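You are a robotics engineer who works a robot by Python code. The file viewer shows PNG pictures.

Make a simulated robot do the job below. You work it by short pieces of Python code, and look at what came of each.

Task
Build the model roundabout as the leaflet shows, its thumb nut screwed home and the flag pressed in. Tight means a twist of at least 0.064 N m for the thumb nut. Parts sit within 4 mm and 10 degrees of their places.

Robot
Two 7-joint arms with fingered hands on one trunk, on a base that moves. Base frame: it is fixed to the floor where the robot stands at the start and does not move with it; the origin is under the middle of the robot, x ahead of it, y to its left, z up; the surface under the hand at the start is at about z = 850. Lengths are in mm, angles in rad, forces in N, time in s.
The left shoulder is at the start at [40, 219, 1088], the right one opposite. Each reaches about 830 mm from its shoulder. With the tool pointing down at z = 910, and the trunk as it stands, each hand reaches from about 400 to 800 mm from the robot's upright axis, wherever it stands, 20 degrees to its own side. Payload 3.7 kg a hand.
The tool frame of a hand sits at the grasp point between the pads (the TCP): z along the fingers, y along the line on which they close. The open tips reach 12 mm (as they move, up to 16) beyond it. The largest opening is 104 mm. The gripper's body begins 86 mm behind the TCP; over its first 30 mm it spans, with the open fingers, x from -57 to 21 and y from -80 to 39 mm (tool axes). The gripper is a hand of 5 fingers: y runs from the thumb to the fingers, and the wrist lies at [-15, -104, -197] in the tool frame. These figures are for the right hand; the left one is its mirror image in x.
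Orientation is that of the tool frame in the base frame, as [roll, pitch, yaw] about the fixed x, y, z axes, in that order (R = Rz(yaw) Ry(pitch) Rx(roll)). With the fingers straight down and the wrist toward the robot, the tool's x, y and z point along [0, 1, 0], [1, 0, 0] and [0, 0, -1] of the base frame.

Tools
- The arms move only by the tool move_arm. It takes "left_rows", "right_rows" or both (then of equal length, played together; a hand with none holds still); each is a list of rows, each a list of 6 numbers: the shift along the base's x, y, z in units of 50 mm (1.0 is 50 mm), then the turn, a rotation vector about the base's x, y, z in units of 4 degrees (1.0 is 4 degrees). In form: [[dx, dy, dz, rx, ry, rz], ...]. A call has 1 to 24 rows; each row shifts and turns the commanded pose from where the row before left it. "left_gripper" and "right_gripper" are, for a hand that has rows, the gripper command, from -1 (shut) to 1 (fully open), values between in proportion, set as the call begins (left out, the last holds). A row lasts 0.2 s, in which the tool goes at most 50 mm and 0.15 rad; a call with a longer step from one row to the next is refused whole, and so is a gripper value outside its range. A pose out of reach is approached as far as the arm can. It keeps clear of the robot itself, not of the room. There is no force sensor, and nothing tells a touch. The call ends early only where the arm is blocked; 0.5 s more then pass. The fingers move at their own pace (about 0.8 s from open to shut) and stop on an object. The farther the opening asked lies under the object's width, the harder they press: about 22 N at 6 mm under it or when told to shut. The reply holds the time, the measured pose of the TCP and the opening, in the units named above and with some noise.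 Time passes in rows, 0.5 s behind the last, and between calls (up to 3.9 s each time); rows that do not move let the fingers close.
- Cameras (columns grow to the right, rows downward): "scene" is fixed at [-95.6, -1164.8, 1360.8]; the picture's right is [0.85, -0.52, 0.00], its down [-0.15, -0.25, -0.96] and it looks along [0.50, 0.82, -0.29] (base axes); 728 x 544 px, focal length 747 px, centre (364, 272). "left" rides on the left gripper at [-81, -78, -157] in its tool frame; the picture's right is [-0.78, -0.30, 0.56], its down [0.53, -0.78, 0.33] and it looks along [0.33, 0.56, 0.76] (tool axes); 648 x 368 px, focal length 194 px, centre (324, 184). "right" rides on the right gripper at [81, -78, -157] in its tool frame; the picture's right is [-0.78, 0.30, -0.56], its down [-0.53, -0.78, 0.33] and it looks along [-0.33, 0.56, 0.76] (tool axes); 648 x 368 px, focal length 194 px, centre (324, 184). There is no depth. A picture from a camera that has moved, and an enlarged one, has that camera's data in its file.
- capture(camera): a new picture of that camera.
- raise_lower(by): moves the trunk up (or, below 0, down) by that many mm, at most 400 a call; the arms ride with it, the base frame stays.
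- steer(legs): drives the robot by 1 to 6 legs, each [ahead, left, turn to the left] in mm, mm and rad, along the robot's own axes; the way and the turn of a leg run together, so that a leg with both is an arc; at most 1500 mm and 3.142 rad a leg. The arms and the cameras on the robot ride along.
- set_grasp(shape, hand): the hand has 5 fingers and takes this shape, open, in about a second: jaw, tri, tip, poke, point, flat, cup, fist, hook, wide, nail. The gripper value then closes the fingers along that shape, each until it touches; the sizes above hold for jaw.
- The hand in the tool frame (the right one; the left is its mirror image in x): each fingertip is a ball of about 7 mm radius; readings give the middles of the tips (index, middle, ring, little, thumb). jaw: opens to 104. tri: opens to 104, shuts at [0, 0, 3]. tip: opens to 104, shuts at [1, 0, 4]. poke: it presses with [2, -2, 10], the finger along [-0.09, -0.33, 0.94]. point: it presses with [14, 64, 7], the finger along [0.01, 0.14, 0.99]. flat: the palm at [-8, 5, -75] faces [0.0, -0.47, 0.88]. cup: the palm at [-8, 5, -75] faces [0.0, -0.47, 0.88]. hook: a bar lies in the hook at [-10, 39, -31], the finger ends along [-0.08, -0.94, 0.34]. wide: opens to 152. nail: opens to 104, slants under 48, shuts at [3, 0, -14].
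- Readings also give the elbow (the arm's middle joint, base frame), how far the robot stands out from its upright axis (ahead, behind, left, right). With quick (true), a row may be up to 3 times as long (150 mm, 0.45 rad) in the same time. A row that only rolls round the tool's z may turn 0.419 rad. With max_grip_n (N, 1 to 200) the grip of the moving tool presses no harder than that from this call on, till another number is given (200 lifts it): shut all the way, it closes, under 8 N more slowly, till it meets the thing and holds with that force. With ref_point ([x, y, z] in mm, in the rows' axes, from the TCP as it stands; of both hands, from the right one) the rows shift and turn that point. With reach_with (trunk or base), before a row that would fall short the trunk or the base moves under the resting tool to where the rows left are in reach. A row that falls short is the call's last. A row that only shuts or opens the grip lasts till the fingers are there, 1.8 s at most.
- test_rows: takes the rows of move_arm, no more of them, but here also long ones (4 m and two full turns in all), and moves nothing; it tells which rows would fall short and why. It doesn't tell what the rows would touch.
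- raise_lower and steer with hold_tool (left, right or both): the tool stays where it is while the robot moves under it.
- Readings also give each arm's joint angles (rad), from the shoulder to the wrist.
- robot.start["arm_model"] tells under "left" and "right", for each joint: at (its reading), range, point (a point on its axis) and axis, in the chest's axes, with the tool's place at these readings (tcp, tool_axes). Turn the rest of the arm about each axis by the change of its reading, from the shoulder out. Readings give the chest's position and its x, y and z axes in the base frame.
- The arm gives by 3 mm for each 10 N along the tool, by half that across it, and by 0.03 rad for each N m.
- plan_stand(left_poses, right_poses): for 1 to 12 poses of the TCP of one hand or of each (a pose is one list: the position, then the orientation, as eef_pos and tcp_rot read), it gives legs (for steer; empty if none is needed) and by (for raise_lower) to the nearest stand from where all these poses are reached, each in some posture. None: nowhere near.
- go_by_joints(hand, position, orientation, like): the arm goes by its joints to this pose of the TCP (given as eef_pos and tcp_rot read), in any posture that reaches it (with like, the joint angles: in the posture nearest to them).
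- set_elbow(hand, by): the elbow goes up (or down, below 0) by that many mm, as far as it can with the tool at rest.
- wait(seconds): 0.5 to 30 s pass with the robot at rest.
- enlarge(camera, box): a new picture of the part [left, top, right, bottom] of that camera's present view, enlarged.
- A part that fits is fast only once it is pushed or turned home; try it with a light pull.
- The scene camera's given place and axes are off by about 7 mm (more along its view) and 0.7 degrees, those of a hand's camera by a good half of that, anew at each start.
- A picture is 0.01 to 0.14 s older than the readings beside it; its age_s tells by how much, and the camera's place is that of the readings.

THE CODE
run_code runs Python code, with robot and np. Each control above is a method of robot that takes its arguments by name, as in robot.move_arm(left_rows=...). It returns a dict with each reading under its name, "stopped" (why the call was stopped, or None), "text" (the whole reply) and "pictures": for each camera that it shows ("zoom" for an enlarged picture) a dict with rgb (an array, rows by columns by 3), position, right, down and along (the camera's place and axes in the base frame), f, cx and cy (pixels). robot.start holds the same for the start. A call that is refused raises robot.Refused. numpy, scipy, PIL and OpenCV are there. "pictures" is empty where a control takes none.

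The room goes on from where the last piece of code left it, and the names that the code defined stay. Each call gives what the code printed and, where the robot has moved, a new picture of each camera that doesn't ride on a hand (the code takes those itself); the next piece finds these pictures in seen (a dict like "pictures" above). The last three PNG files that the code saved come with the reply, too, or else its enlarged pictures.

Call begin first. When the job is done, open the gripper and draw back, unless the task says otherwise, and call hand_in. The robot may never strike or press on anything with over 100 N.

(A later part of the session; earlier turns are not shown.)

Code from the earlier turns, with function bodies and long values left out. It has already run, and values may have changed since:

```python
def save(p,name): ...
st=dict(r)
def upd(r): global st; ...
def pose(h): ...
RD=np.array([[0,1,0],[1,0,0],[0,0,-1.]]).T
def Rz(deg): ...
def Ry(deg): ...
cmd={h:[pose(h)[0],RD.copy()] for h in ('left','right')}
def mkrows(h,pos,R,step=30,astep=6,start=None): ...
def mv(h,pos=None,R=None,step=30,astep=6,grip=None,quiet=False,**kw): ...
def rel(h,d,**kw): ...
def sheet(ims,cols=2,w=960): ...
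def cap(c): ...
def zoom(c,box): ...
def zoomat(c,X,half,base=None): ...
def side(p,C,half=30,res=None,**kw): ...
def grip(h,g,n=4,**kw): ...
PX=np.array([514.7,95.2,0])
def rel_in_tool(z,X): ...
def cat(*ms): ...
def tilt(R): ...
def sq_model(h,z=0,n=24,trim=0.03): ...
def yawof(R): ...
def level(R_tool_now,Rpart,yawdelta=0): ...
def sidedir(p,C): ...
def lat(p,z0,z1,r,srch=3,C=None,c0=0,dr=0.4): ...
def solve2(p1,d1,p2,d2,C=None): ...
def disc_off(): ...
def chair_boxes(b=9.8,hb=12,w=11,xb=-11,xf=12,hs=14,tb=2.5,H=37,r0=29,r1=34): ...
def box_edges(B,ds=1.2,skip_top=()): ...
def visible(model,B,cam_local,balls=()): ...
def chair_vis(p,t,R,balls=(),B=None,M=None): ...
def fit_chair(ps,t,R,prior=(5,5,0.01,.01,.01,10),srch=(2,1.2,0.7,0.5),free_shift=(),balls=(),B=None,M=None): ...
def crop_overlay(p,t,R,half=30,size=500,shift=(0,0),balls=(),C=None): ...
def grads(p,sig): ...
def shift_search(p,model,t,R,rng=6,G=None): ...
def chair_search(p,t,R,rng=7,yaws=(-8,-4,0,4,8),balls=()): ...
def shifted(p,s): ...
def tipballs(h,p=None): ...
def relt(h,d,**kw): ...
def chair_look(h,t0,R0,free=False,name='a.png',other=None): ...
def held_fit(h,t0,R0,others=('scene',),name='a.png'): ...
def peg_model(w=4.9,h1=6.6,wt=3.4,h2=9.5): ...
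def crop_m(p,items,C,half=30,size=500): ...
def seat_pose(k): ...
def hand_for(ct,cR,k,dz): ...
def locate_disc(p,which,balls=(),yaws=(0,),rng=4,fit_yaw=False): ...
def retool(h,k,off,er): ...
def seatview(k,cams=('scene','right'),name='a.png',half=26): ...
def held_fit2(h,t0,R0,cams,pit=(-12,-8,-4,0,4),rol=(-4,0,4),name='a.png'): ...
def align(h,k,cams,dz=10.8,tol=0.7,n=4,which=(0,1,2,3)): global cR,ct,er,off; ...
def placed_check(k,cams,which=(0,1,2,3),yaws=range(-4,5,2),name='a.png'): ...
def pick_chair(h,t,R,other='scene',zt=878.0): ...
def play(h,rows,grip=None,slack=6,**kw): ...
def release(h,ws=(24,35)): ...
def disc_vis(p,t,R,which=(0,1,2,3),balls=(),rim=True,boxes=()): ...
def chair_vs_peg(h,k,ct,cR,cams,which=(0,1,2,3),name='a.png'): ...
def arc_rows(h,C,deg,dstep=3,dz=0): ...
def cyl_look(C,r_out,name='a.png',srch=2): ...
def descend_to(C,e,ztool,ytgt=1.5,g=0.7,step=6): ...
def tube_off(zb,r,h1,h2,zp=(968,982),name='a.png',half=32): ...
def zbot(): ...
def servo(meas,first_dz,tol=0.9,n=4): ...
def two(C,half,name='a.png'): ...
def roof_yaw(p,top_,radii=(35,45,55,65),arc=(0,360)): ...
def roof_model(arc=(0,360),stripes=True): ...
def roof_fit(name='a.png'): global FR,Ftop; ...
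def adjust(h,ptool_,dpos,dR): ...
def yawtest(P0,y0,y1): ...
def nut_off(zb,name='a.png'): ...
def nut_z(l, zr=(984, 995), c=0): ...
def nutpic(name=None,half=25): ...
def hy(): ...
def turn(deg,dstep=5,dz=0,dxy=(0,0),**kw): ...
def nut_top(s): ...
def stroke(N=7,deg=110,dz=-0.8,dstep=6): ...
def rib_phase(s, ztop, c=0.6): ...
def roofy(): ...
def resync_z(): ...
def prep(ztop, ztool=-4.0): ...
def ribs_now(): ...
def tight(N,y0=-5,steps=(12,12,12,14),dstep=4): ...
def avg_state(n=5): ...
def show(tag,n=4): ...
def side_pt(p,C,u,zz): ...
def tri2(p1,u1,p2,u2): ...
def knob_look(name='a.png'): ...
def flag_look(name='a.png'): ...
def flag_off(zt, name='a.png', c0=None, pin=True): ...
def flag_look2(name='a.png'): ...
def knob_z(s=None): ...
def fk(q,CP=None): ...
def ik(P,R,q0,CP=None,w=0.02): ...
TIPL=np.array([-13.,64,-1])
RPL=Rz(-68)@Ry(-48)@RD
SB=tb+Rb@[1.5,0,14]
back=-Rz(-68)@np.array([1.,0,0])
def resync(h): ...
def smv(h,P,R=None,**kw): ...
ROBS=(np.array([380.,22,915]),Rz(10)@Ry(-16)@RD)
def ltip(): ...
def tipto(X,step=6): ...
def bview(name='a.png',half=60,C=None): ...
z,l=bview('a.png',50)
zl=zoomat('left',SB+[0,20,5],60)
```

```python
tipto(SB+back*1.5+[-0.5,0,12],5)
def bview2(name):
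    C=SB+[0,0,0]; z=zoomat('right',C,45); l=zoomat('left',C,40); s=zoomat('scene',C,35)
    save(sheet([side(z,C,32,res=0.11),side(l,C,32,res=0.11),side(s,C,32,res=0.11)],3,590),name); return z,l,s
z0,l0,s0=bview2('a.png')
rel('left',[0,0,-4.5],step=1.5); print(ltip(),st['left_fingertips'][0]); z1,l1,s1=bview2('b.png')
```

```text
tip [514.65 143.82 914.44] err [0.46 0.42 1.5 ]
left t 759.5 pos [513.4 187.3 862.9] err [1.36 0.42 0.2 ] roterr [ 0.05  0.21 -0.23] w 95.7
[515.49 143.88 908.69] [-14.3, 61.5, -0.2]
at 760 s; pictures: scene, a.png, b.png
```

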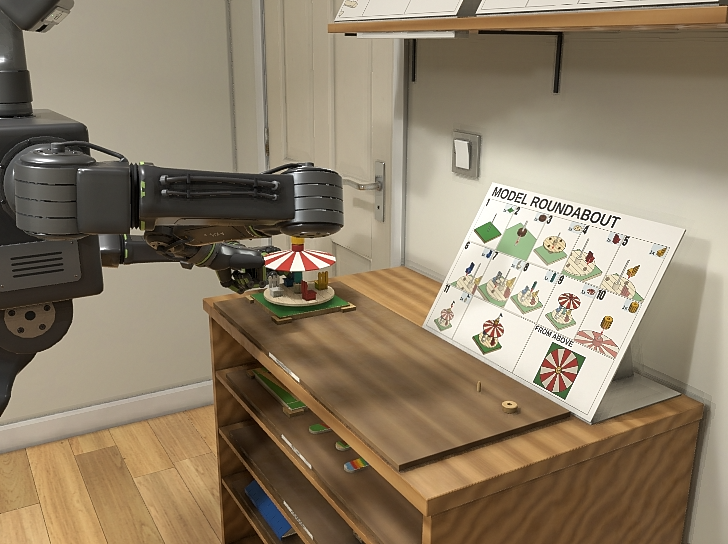

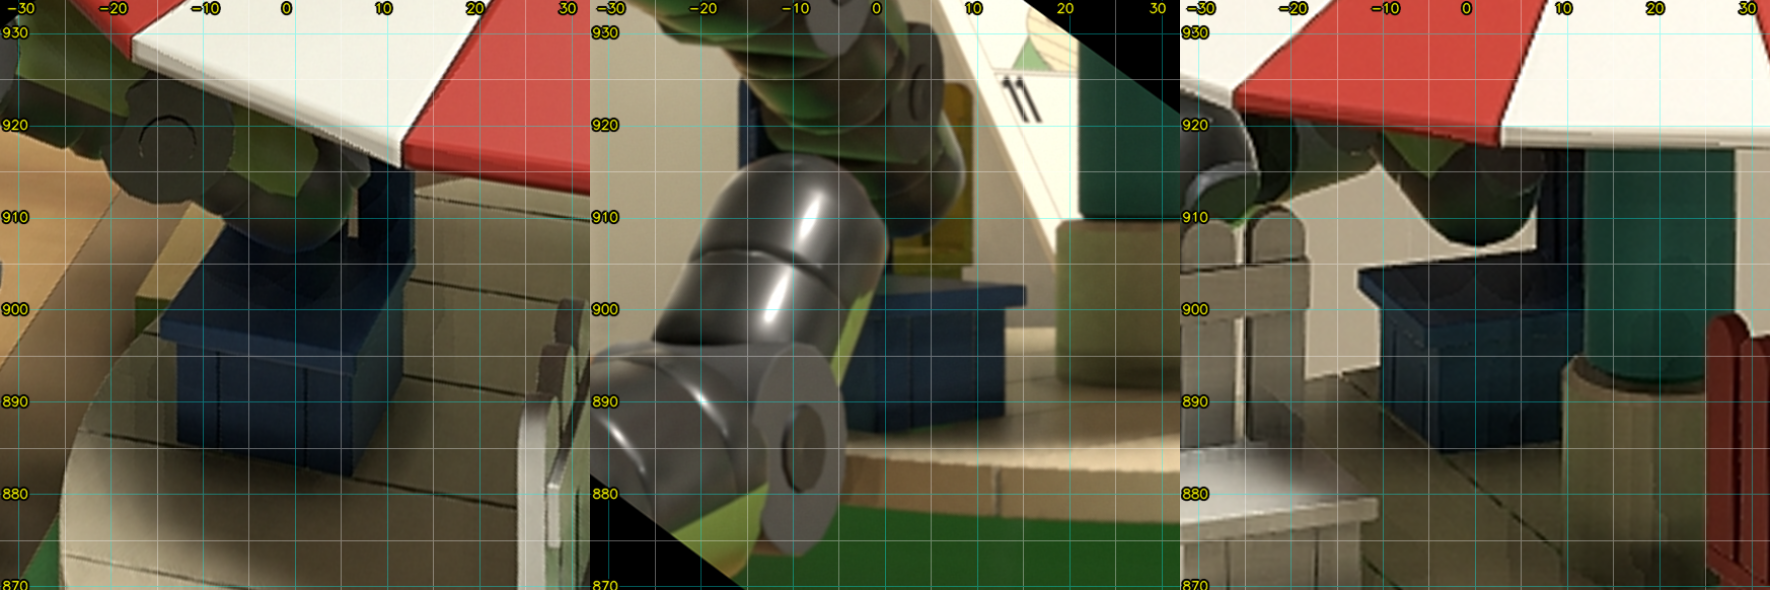

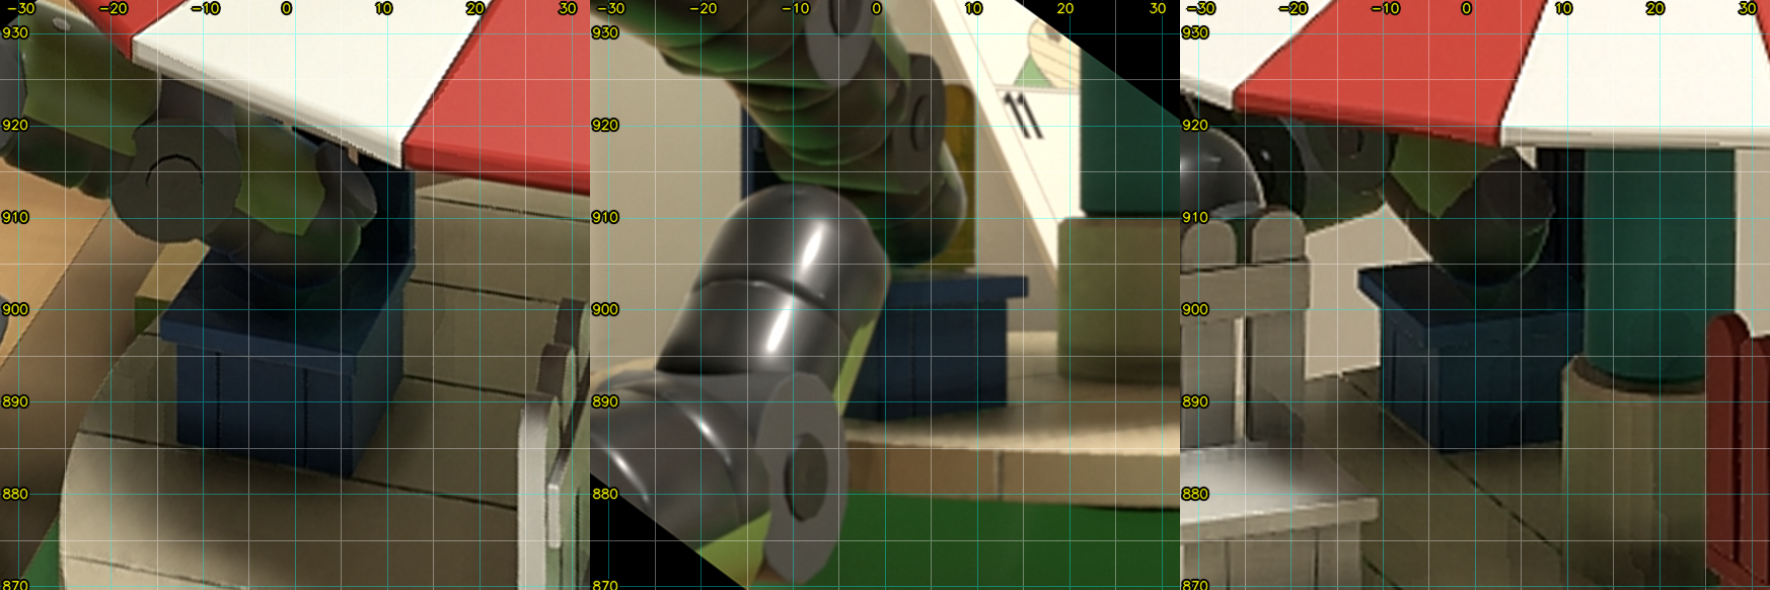

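```python
e_0=pose('left')[0]-cmd['left'][0]; print(e_0)
for i in range(3):
    rel('left',[0,0,-3],step=1,slack=12); print('   tip',ltip(),st['left_fingertips'][0]); z,l,s=bview2('abc'[i]+'.png')
    if (pose('left')[0]-cmd['left'][0])[2]>5: break
```

```text
[1.36 0.42 0.2 ]
left t 760.3 pos [513.7 186.9 861.4] err [1.66 0.02 1.7 ] roterr [ 0.05  0.21 -0.23] w 0.2
   tip [516.4  142.24 907.97] [-14.2, 63.0, 0.3]
left t 761.1 pos [513.6 188.  858.6] err [1.56 1.12 1.9 ] roterr [ 0.02  0.13 -0.06] w 0.2
   tip [516.4  143.32 906.9 ] [-14.2, 64.3, -0.8]
left t 762.2 pos [513.  188.2 856.6] err [0.96 1.32 2.9 ] roterr [-0.25  0.02 -0.06] w 0.2
   tip [516.7  143.43 905.85] [-13.4, 65.3, -0.8]
at 762 s; pictures: scene, a.png, b.png, c.png
```

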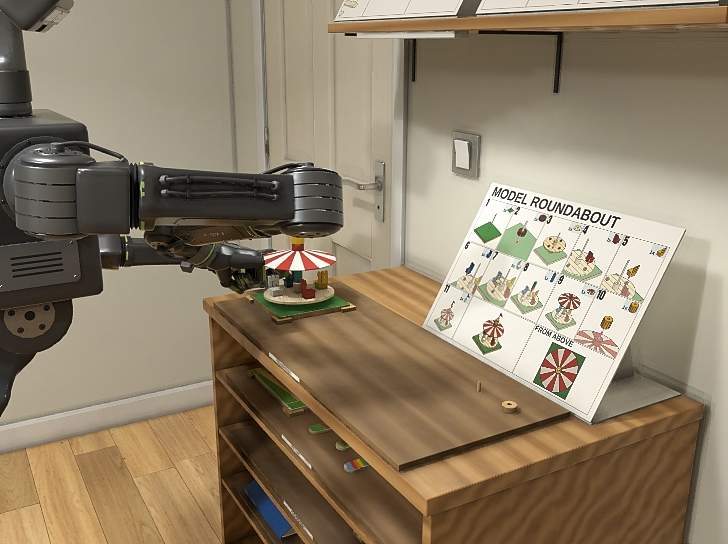

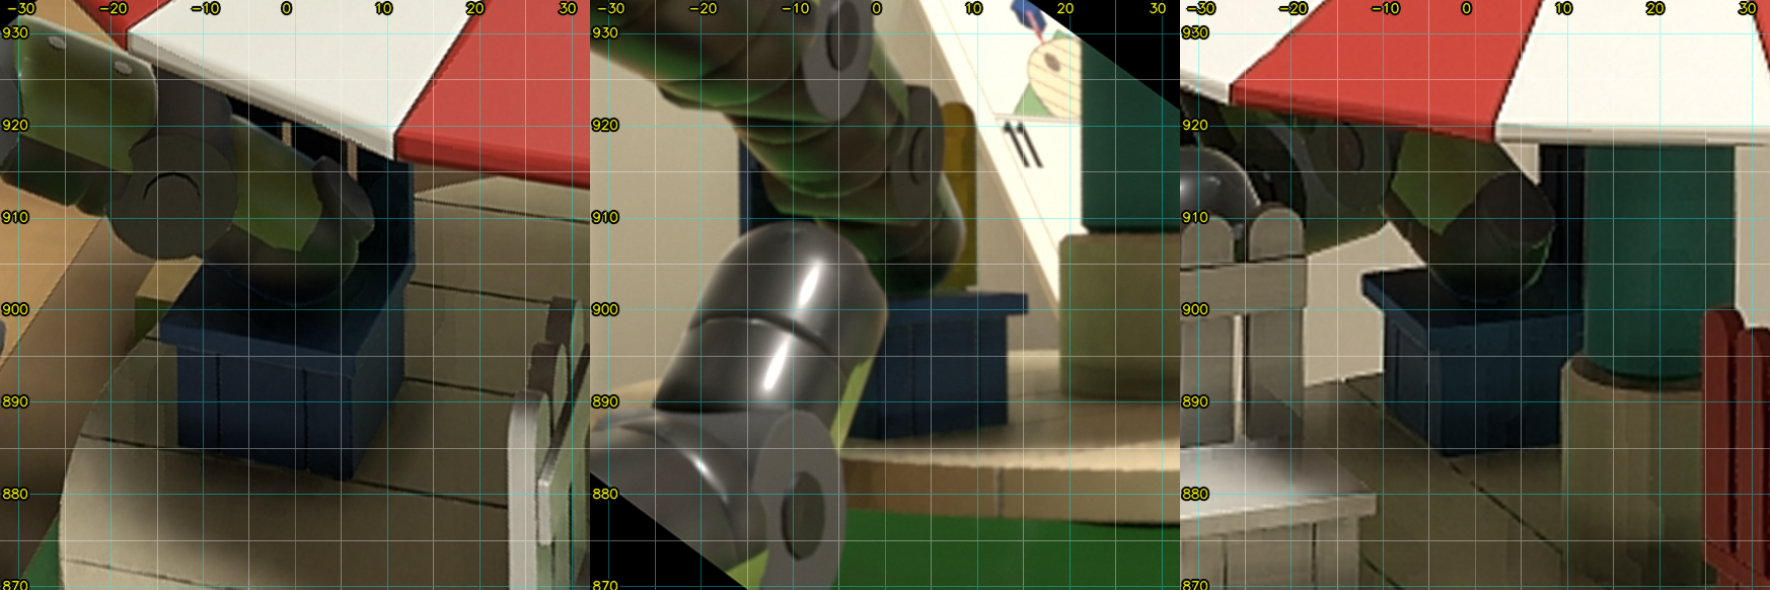

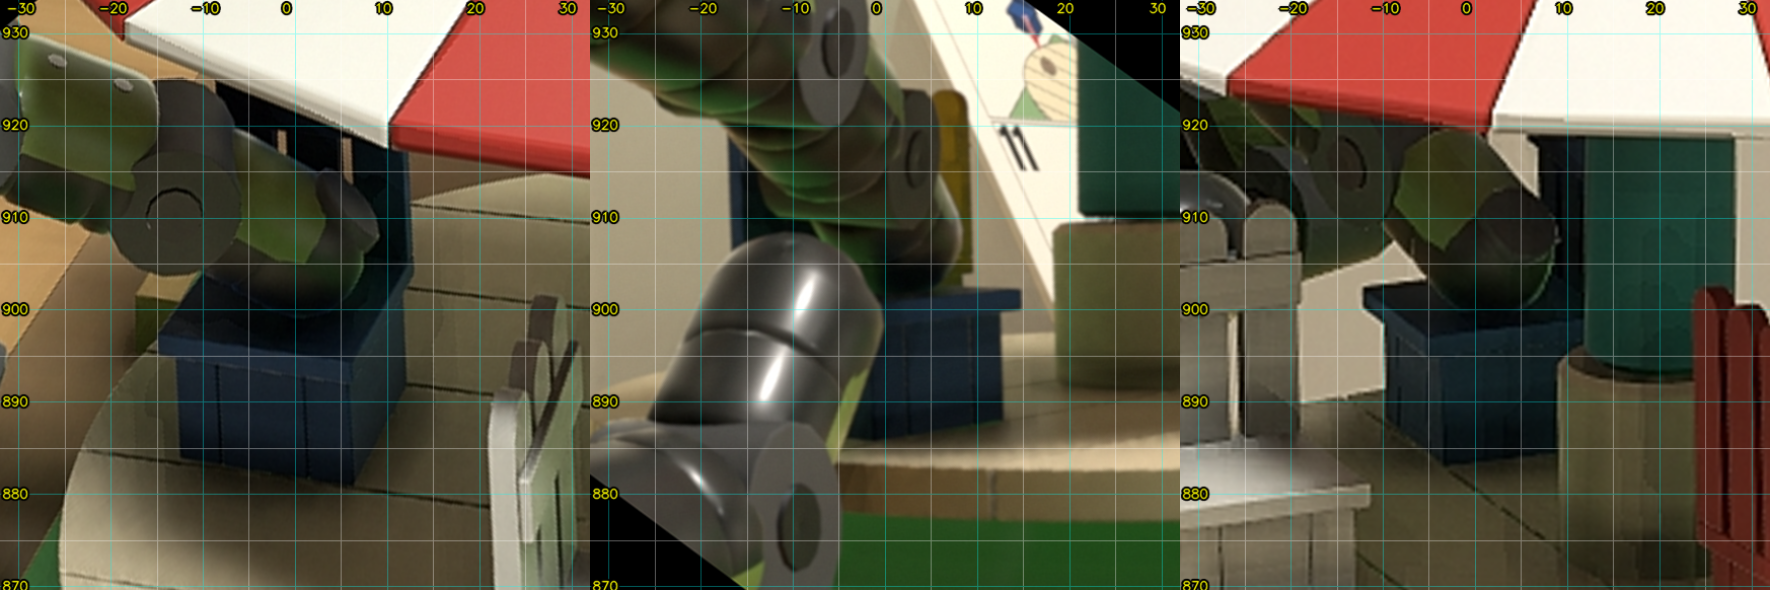

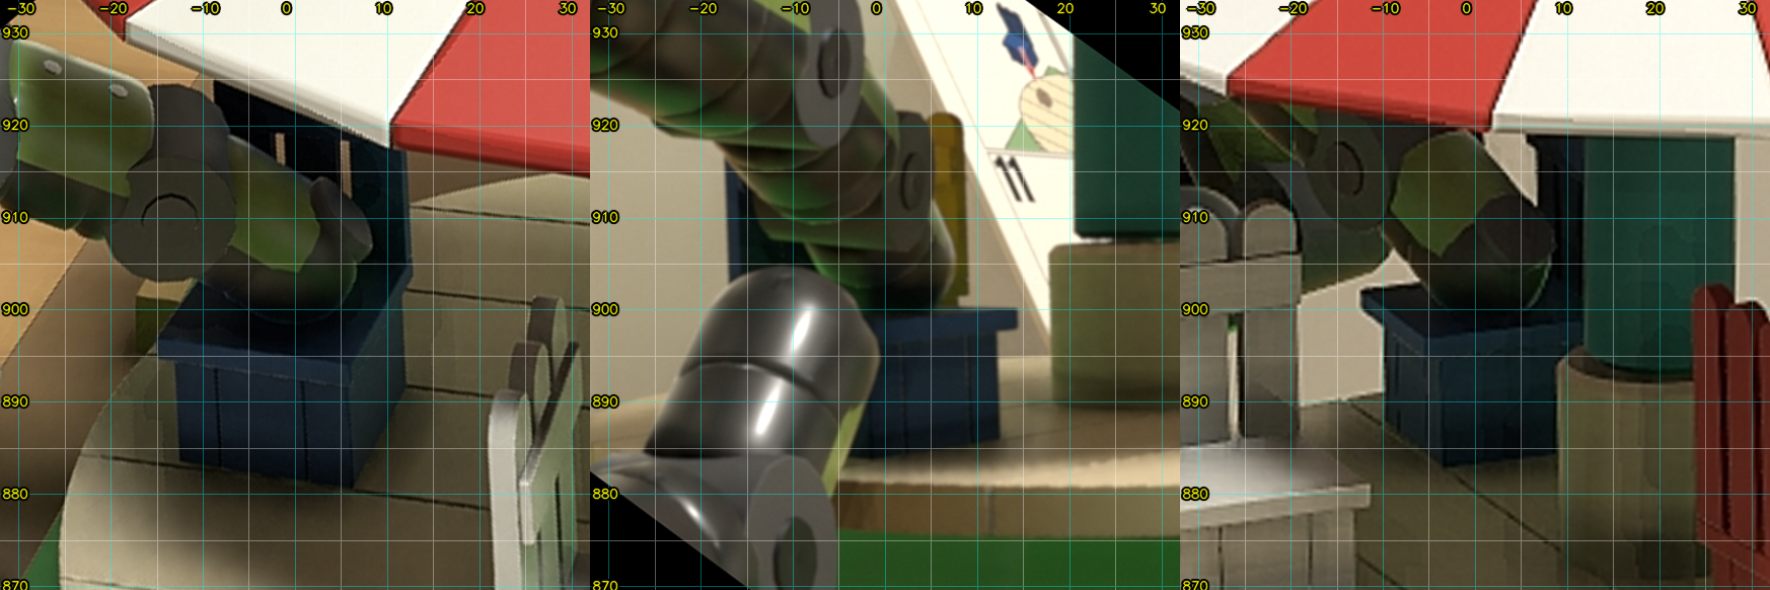

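```python
rel('left',[0,0,-2.2],step=1,slack=12); print('   tip',ltip(),st['left_fingertips'][0]); z,l,s=bview2('a.png')
rel('left',[0,0,16],step=2,slack=12); print('   tip',ltip(),st['left_fingertips'][0]); z2,l2,s2=bview2('b.png')
save(zoomat('scene',[PX[0],PX[1],925],100),'c.png')
```

```text
left t 763.1 pos [513.3 187.8 856.1] err [1.26 0.92 4.6 ] roterr [-0.61  0.    0.  ] w 0.2
   tip [517.02 143.34 905.64] [-13.4, 65.3, -0.8]
left t 765.1 pos [514.5 187.  869.5] err [2.46 0.12 2.  ] roterr [0.15 0.12 0.06] w 96.1
   tip [517.56 143.35 913.05] [-13.6, 60.2, 1.6]
at 765 s; pictures: scene, a.png, b.png, c.png
```

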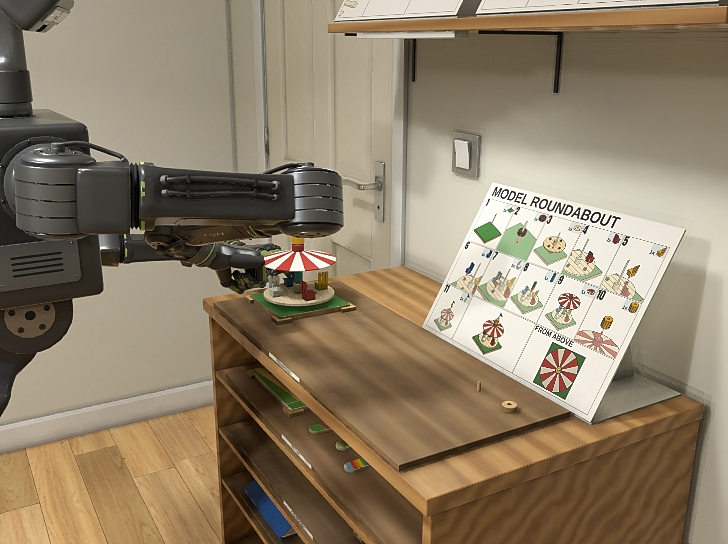

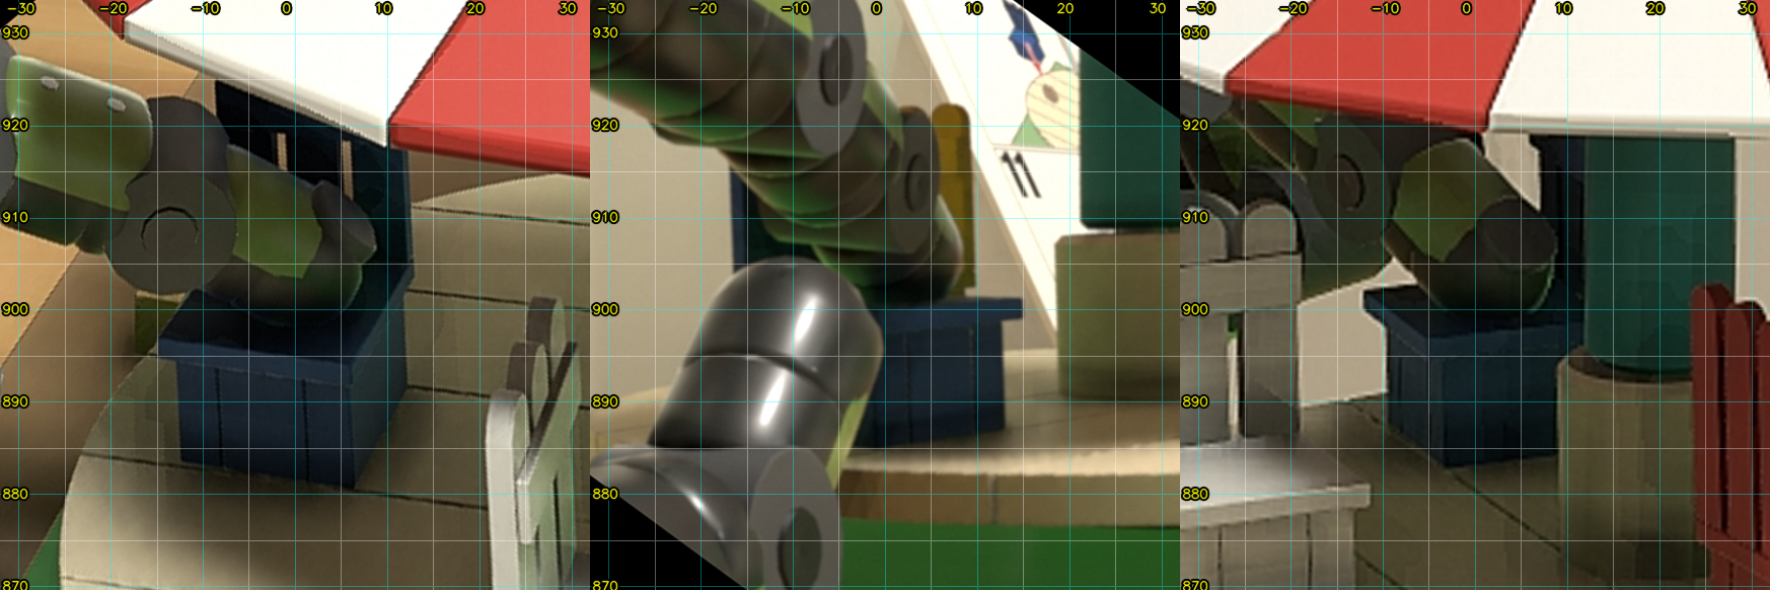

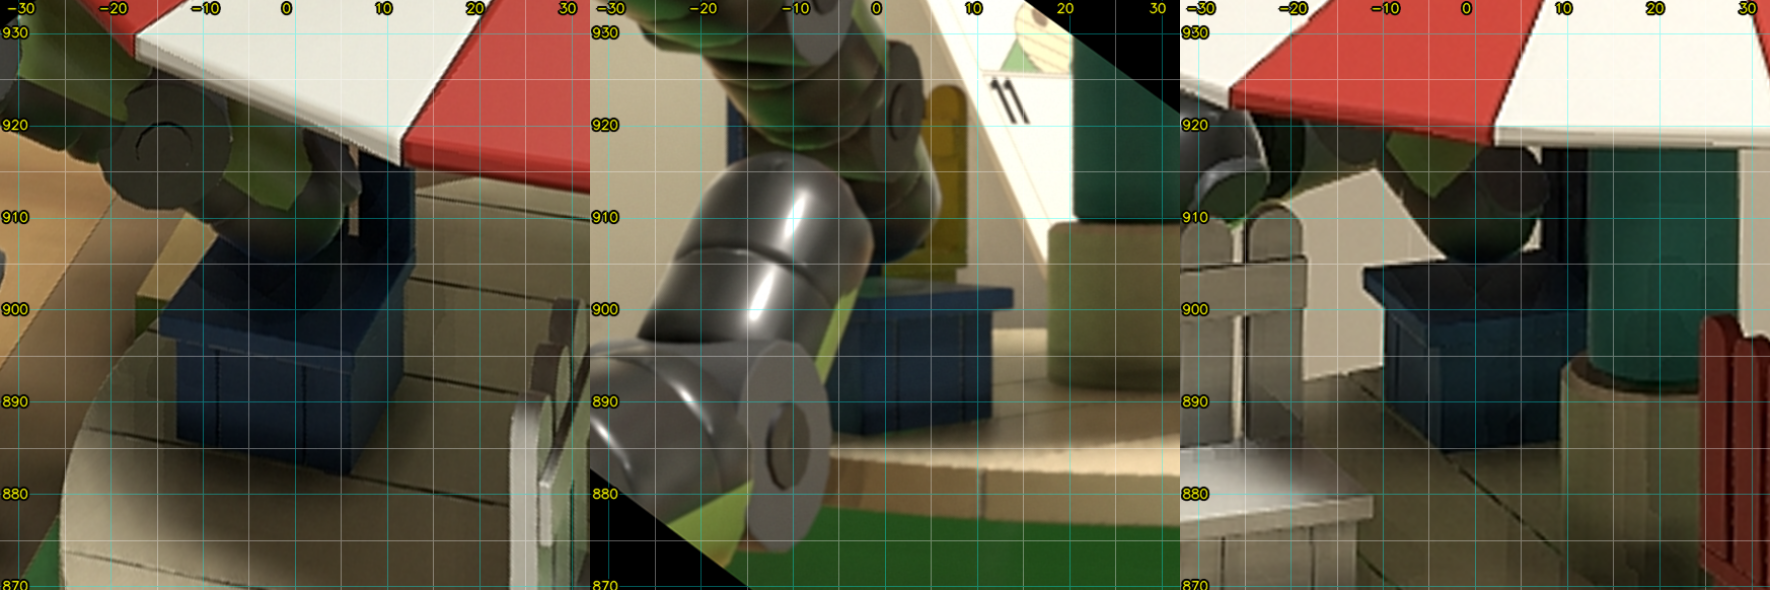

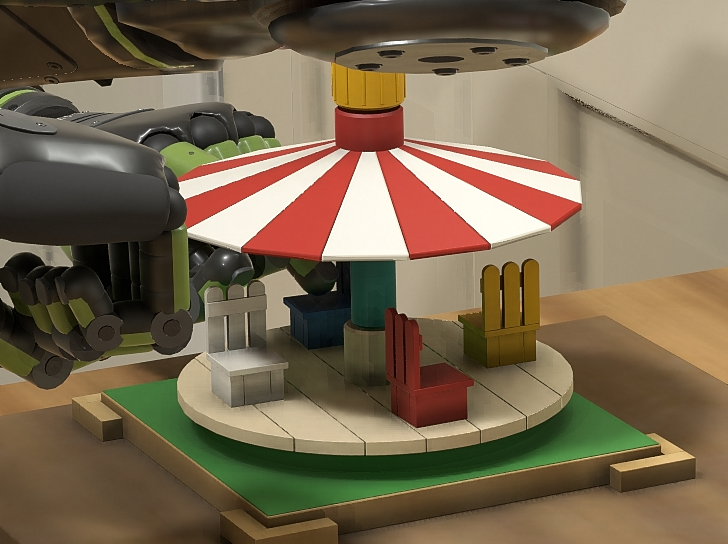

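```python
rel('left',[-2,21,0],step=4,quiet=True)
tipto([516.0,164.0,903.5],3); z,l,s=bview2('a.png')
rel('left',[0,-3.5,0],step=1.2); print(ltip()); z,l,s=bview2('b.png')
```

```text
tip [514.52 164.8  902.4 ] err [-0.04  0.63  1.1 ]
left t 768.9 pos [512.5 204.8 857.2] err [0.36 0.93 1.9 ] roterr [ 0.04  0.08 -0.06] w 96.0
[514.96 161.62 903.21]
at 769 s; pictures: scene, a.png, b.png
```

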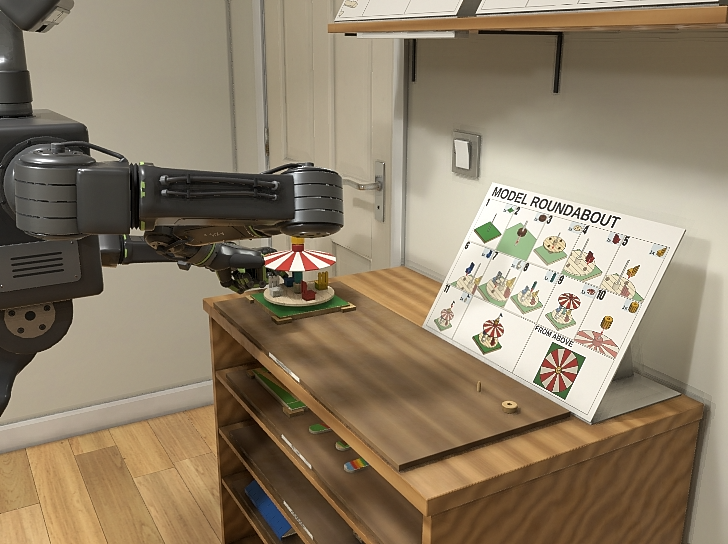

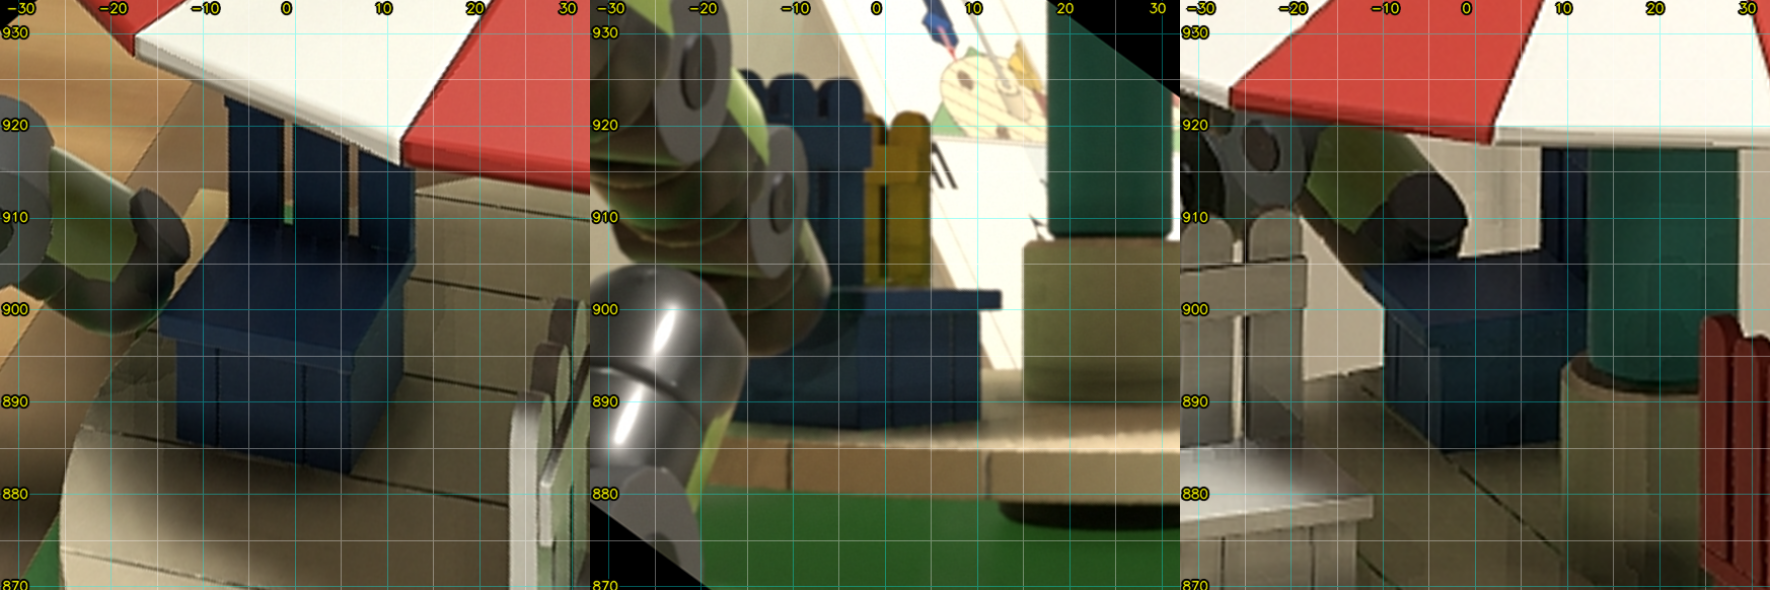

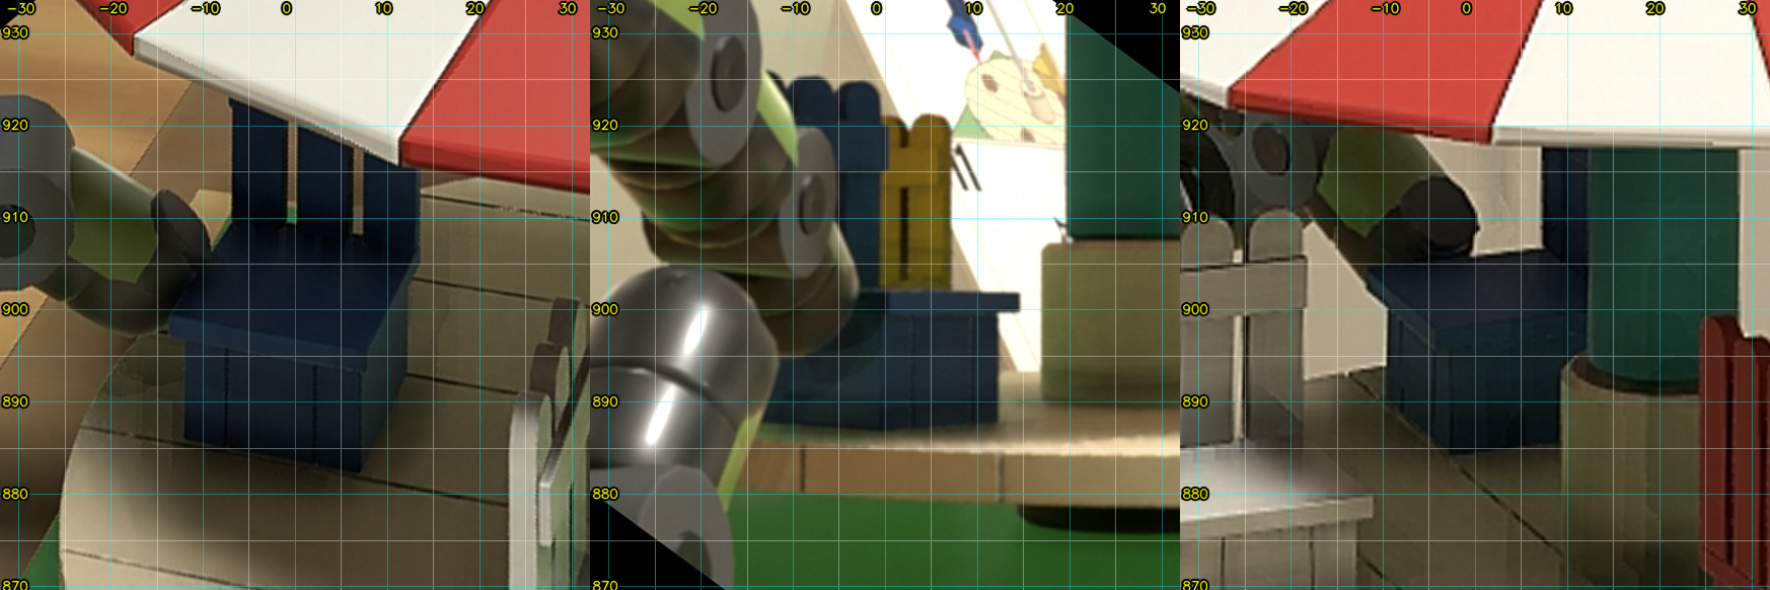

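```python
rel('left',[0,6,1],step=2,quiet=True)
smv('left',cmd['left'][0]+back*50+[0,0,15],step=10)
smv('left',cmd['left'][0]+back*40+[0,0,45],step=15)
smv('left',[540,340,1000],Rz(-50)@Ry(-50)@RD,step=20)
smv('right',[390,-45,955],step=15)
smv('right',[440,-170,1030],RD,step=20)
for h in ('left','right'):
    upd(robot.set_grasp(shape='jaw',hand=h))
print(st['left_grip_width'],st['right_grip_width'])
save(cap('left'),'a.png')
```

```text
left t 771.6 pos [494.1 255.9 873.5] err [ 0.69 -0.33  2.2 ] roterr [ 0.06  0.02 -0.06] w 96.0
left t 773.1 pos [480.  294.4 917.6] err [1.58 1.08 1.3 ] roterr [ 0.18  0.2  -0.23] w 96.0
left t 774.7 pos [ 541.9  341.2 1002.1] err [1.9 1.2 2.1] roterr [-0.12 -0.03 -0.35] w 96.0
right t 776.4 pos [389.9 -45.7 956.2] err [-0.1 -0.7  1.2] roterr [-0.3   0.39  0.04] w 0.0
right t 778.6 pos [ 439.  -170.3 1029.7] err [-1.  -0.3 -0.3] roterr [0.34 0.26 0.3 ] w 0.0
103.8 94.6
at 781 s; pictures: scene, a.png
```

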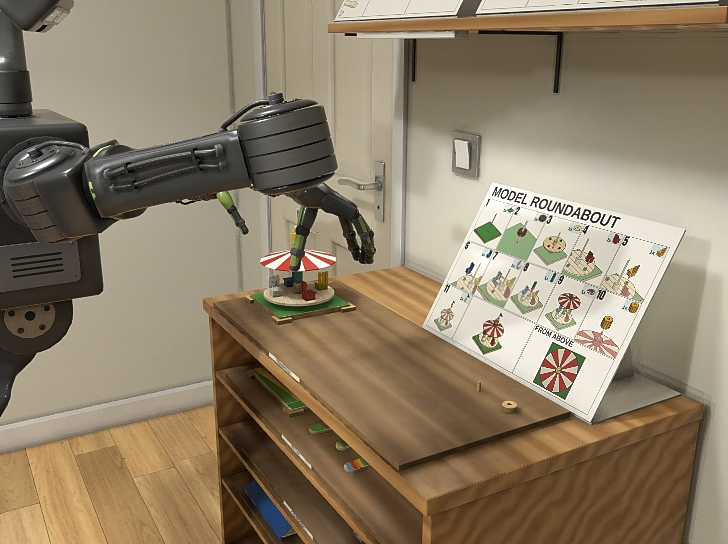

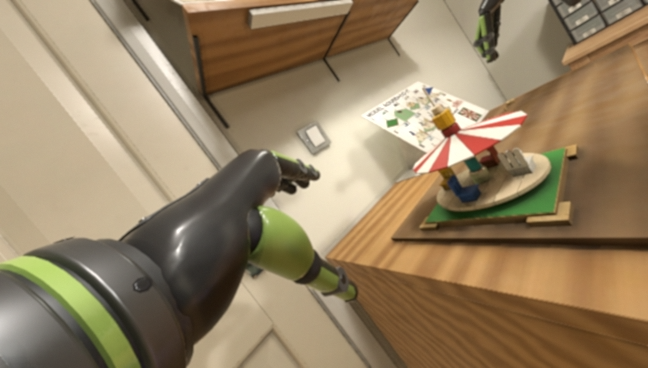

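```python
smv('right',[480,-90,1180],RD,step=25)
grip('right',1,2,max_grip_n=200)
upd(robot.wait(seconds=2))
s,zt,c,ph=ribs_now(); print('ribs',rib_phase(s,1010.4,0.3),'roof',roofy()[0])
for k in range(4): placed_check(k,('scene','left'),which=(),name='c.png')
sm=zoomat('scene',[PX[0],PX[1],955],125); lf=zoom('scene',[455,300,530,365]); ab=zoom('scene',[520,325,600,405])
zt_=zoomat('right',[PX[0],PX[1],960],120)
save(sheet([sm['rgb'],lf['rgb'],zt_['rgb'],ab['rgb']],2,800),'a.png')
l=zoomat('left',[PX[0],PX[1],1018],55); s=zoomat('scene',[PX[0],PX[1],1018],50)
save({'rgb':np.hstack([side(l,[PX[0],PX[1],1018],45),side(s,[PX[0],PX[1],1018],45)])},'b.png')
print(st['right_grip_width'],st['left_grip_width'])
```

```text
right t 784.7 pos [ 479.9  -90.  1181.1] err [-0.1  0.   1.1] roterr [0.29 0.26 0.18] w 96.9
ribs 29.2 roof -5.1
   scene 175.83 0.64
   left 175.44 0.55
disc yaw 175.63 chair - seat [-0.75 -0.14  0.32] [-0.22 -0.06  0.05] 0.87
   scene 175.67 0.61
   left 175.43 0.57
disc yaw 175.55 chair - seat [ 0.24 -0.54  0.4 ] [0.18 0.21 4.37] 0.83
   scene 175.81 0.64
   left 175.45 0.53
disc yaw 175.63 chair - seat [0.52 0.37 0.34] [-0.2   0.17  2.05] 0.83
   scene 175.89 0.66
   left 175.52 0.61
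disc yaw 175.7 chair - seat [-0.03  0.28  0.3 ] [0.21 0.28 1.36] 0.73
96.9 103.8
at 802 s; pictures: scene, c.png, a.png, b.png
```

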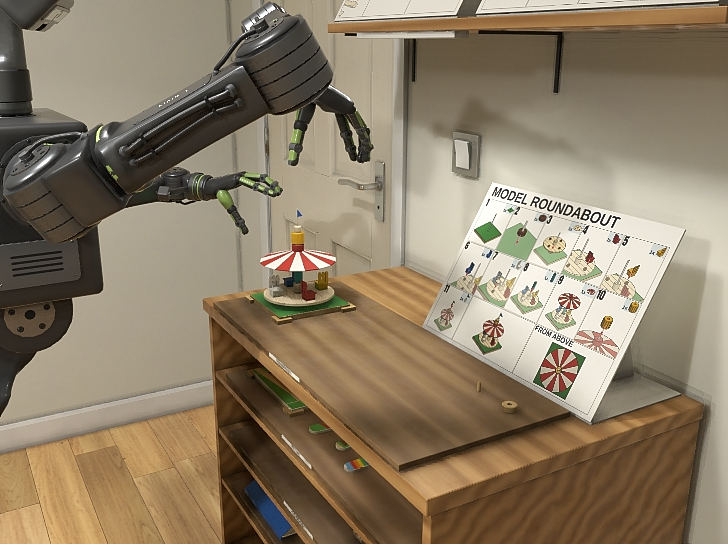

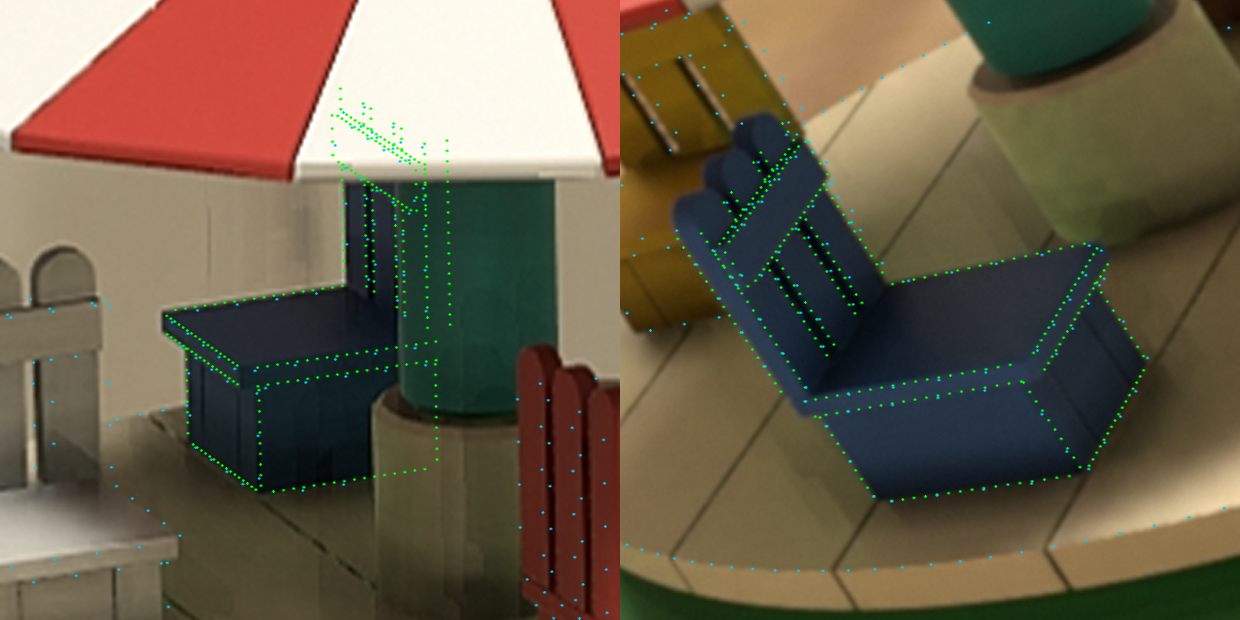

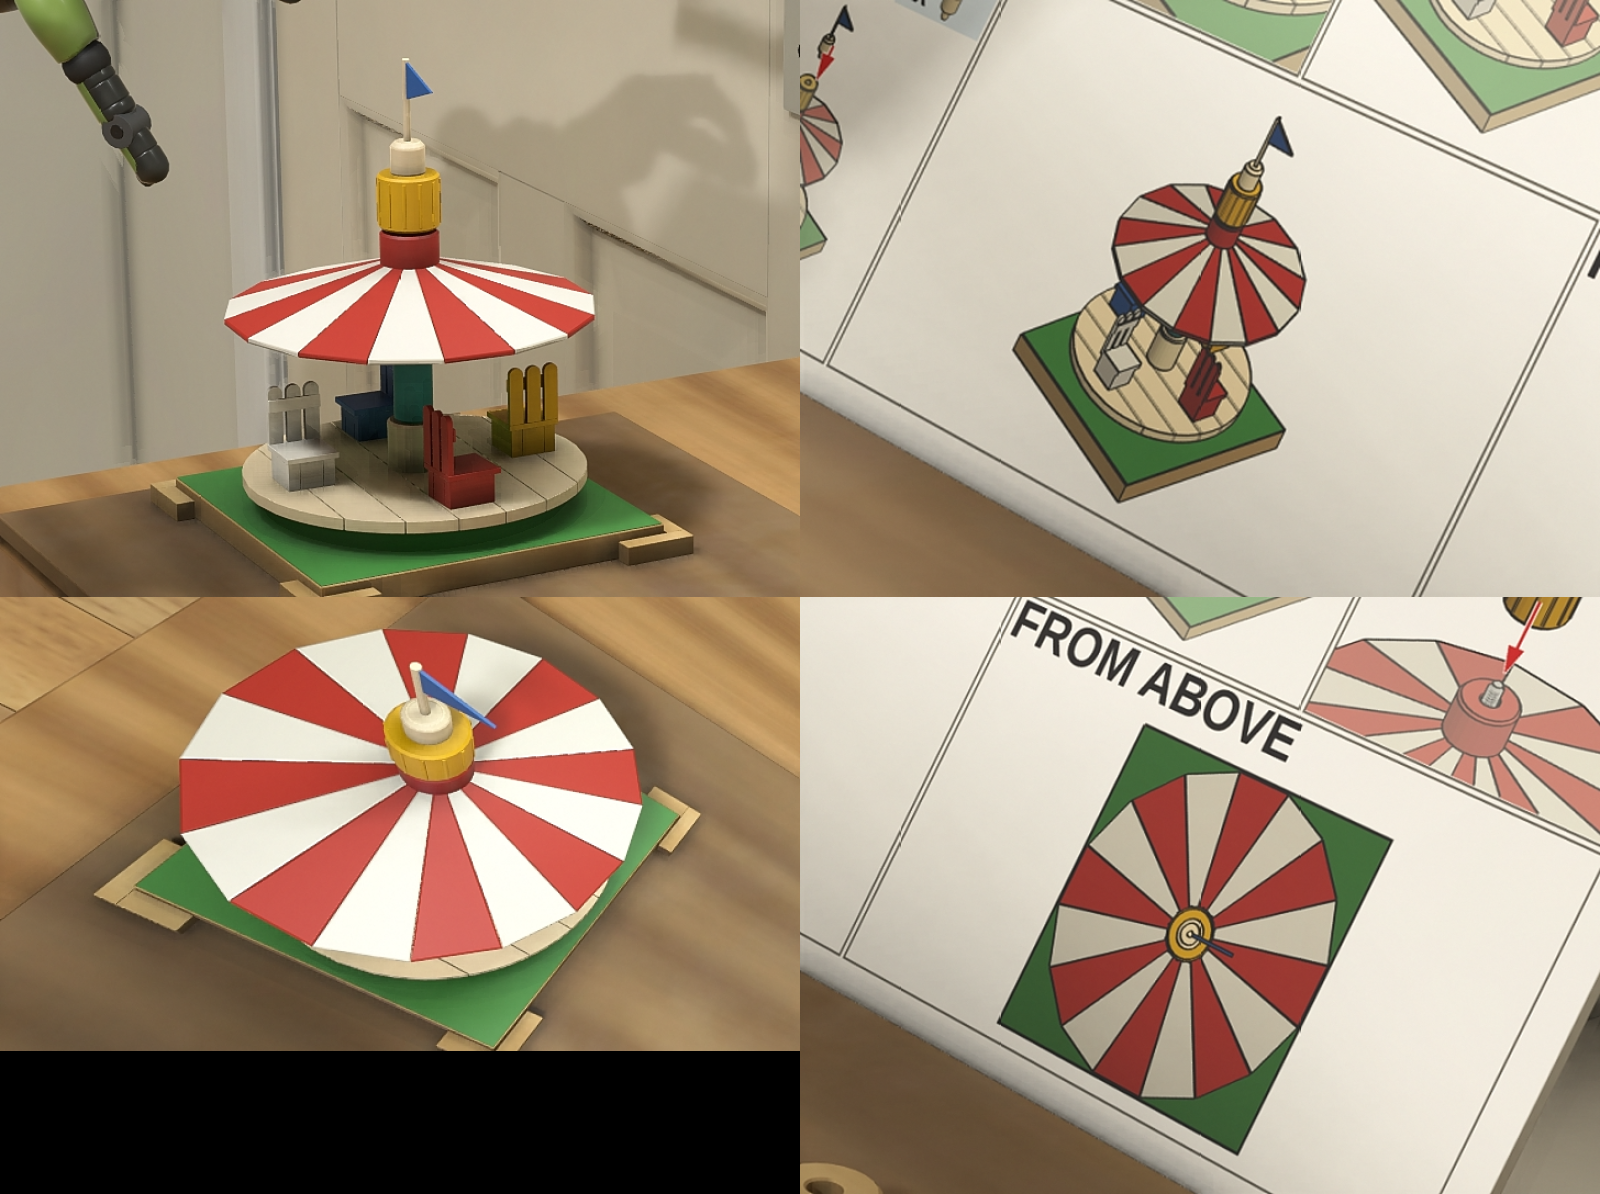

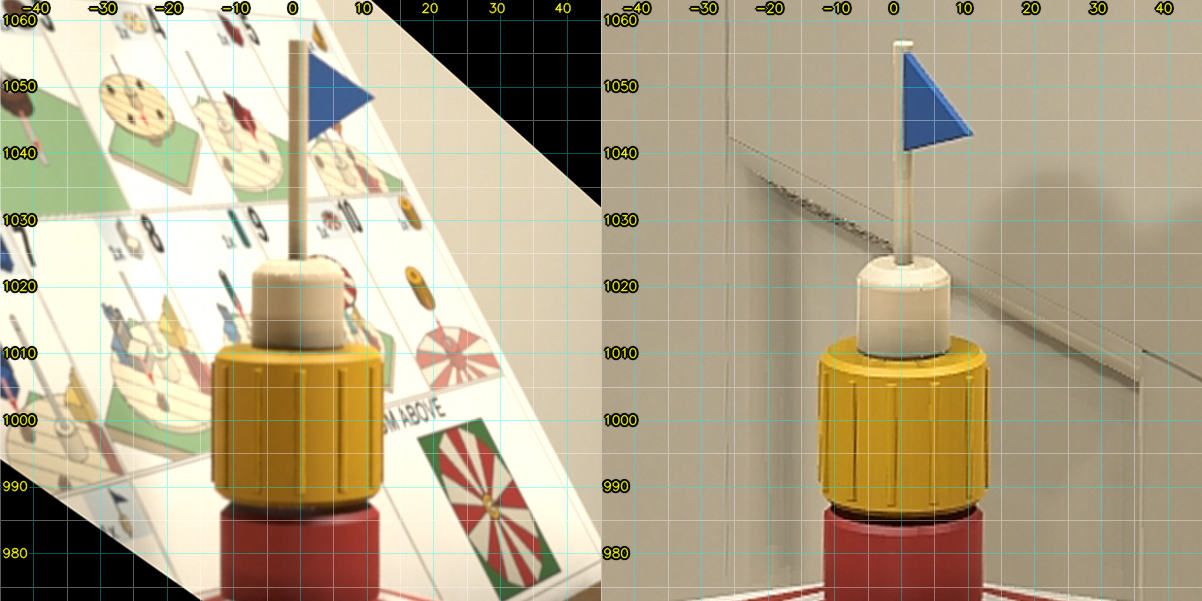

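Request:
hand_in()

```text
Handed in.
```

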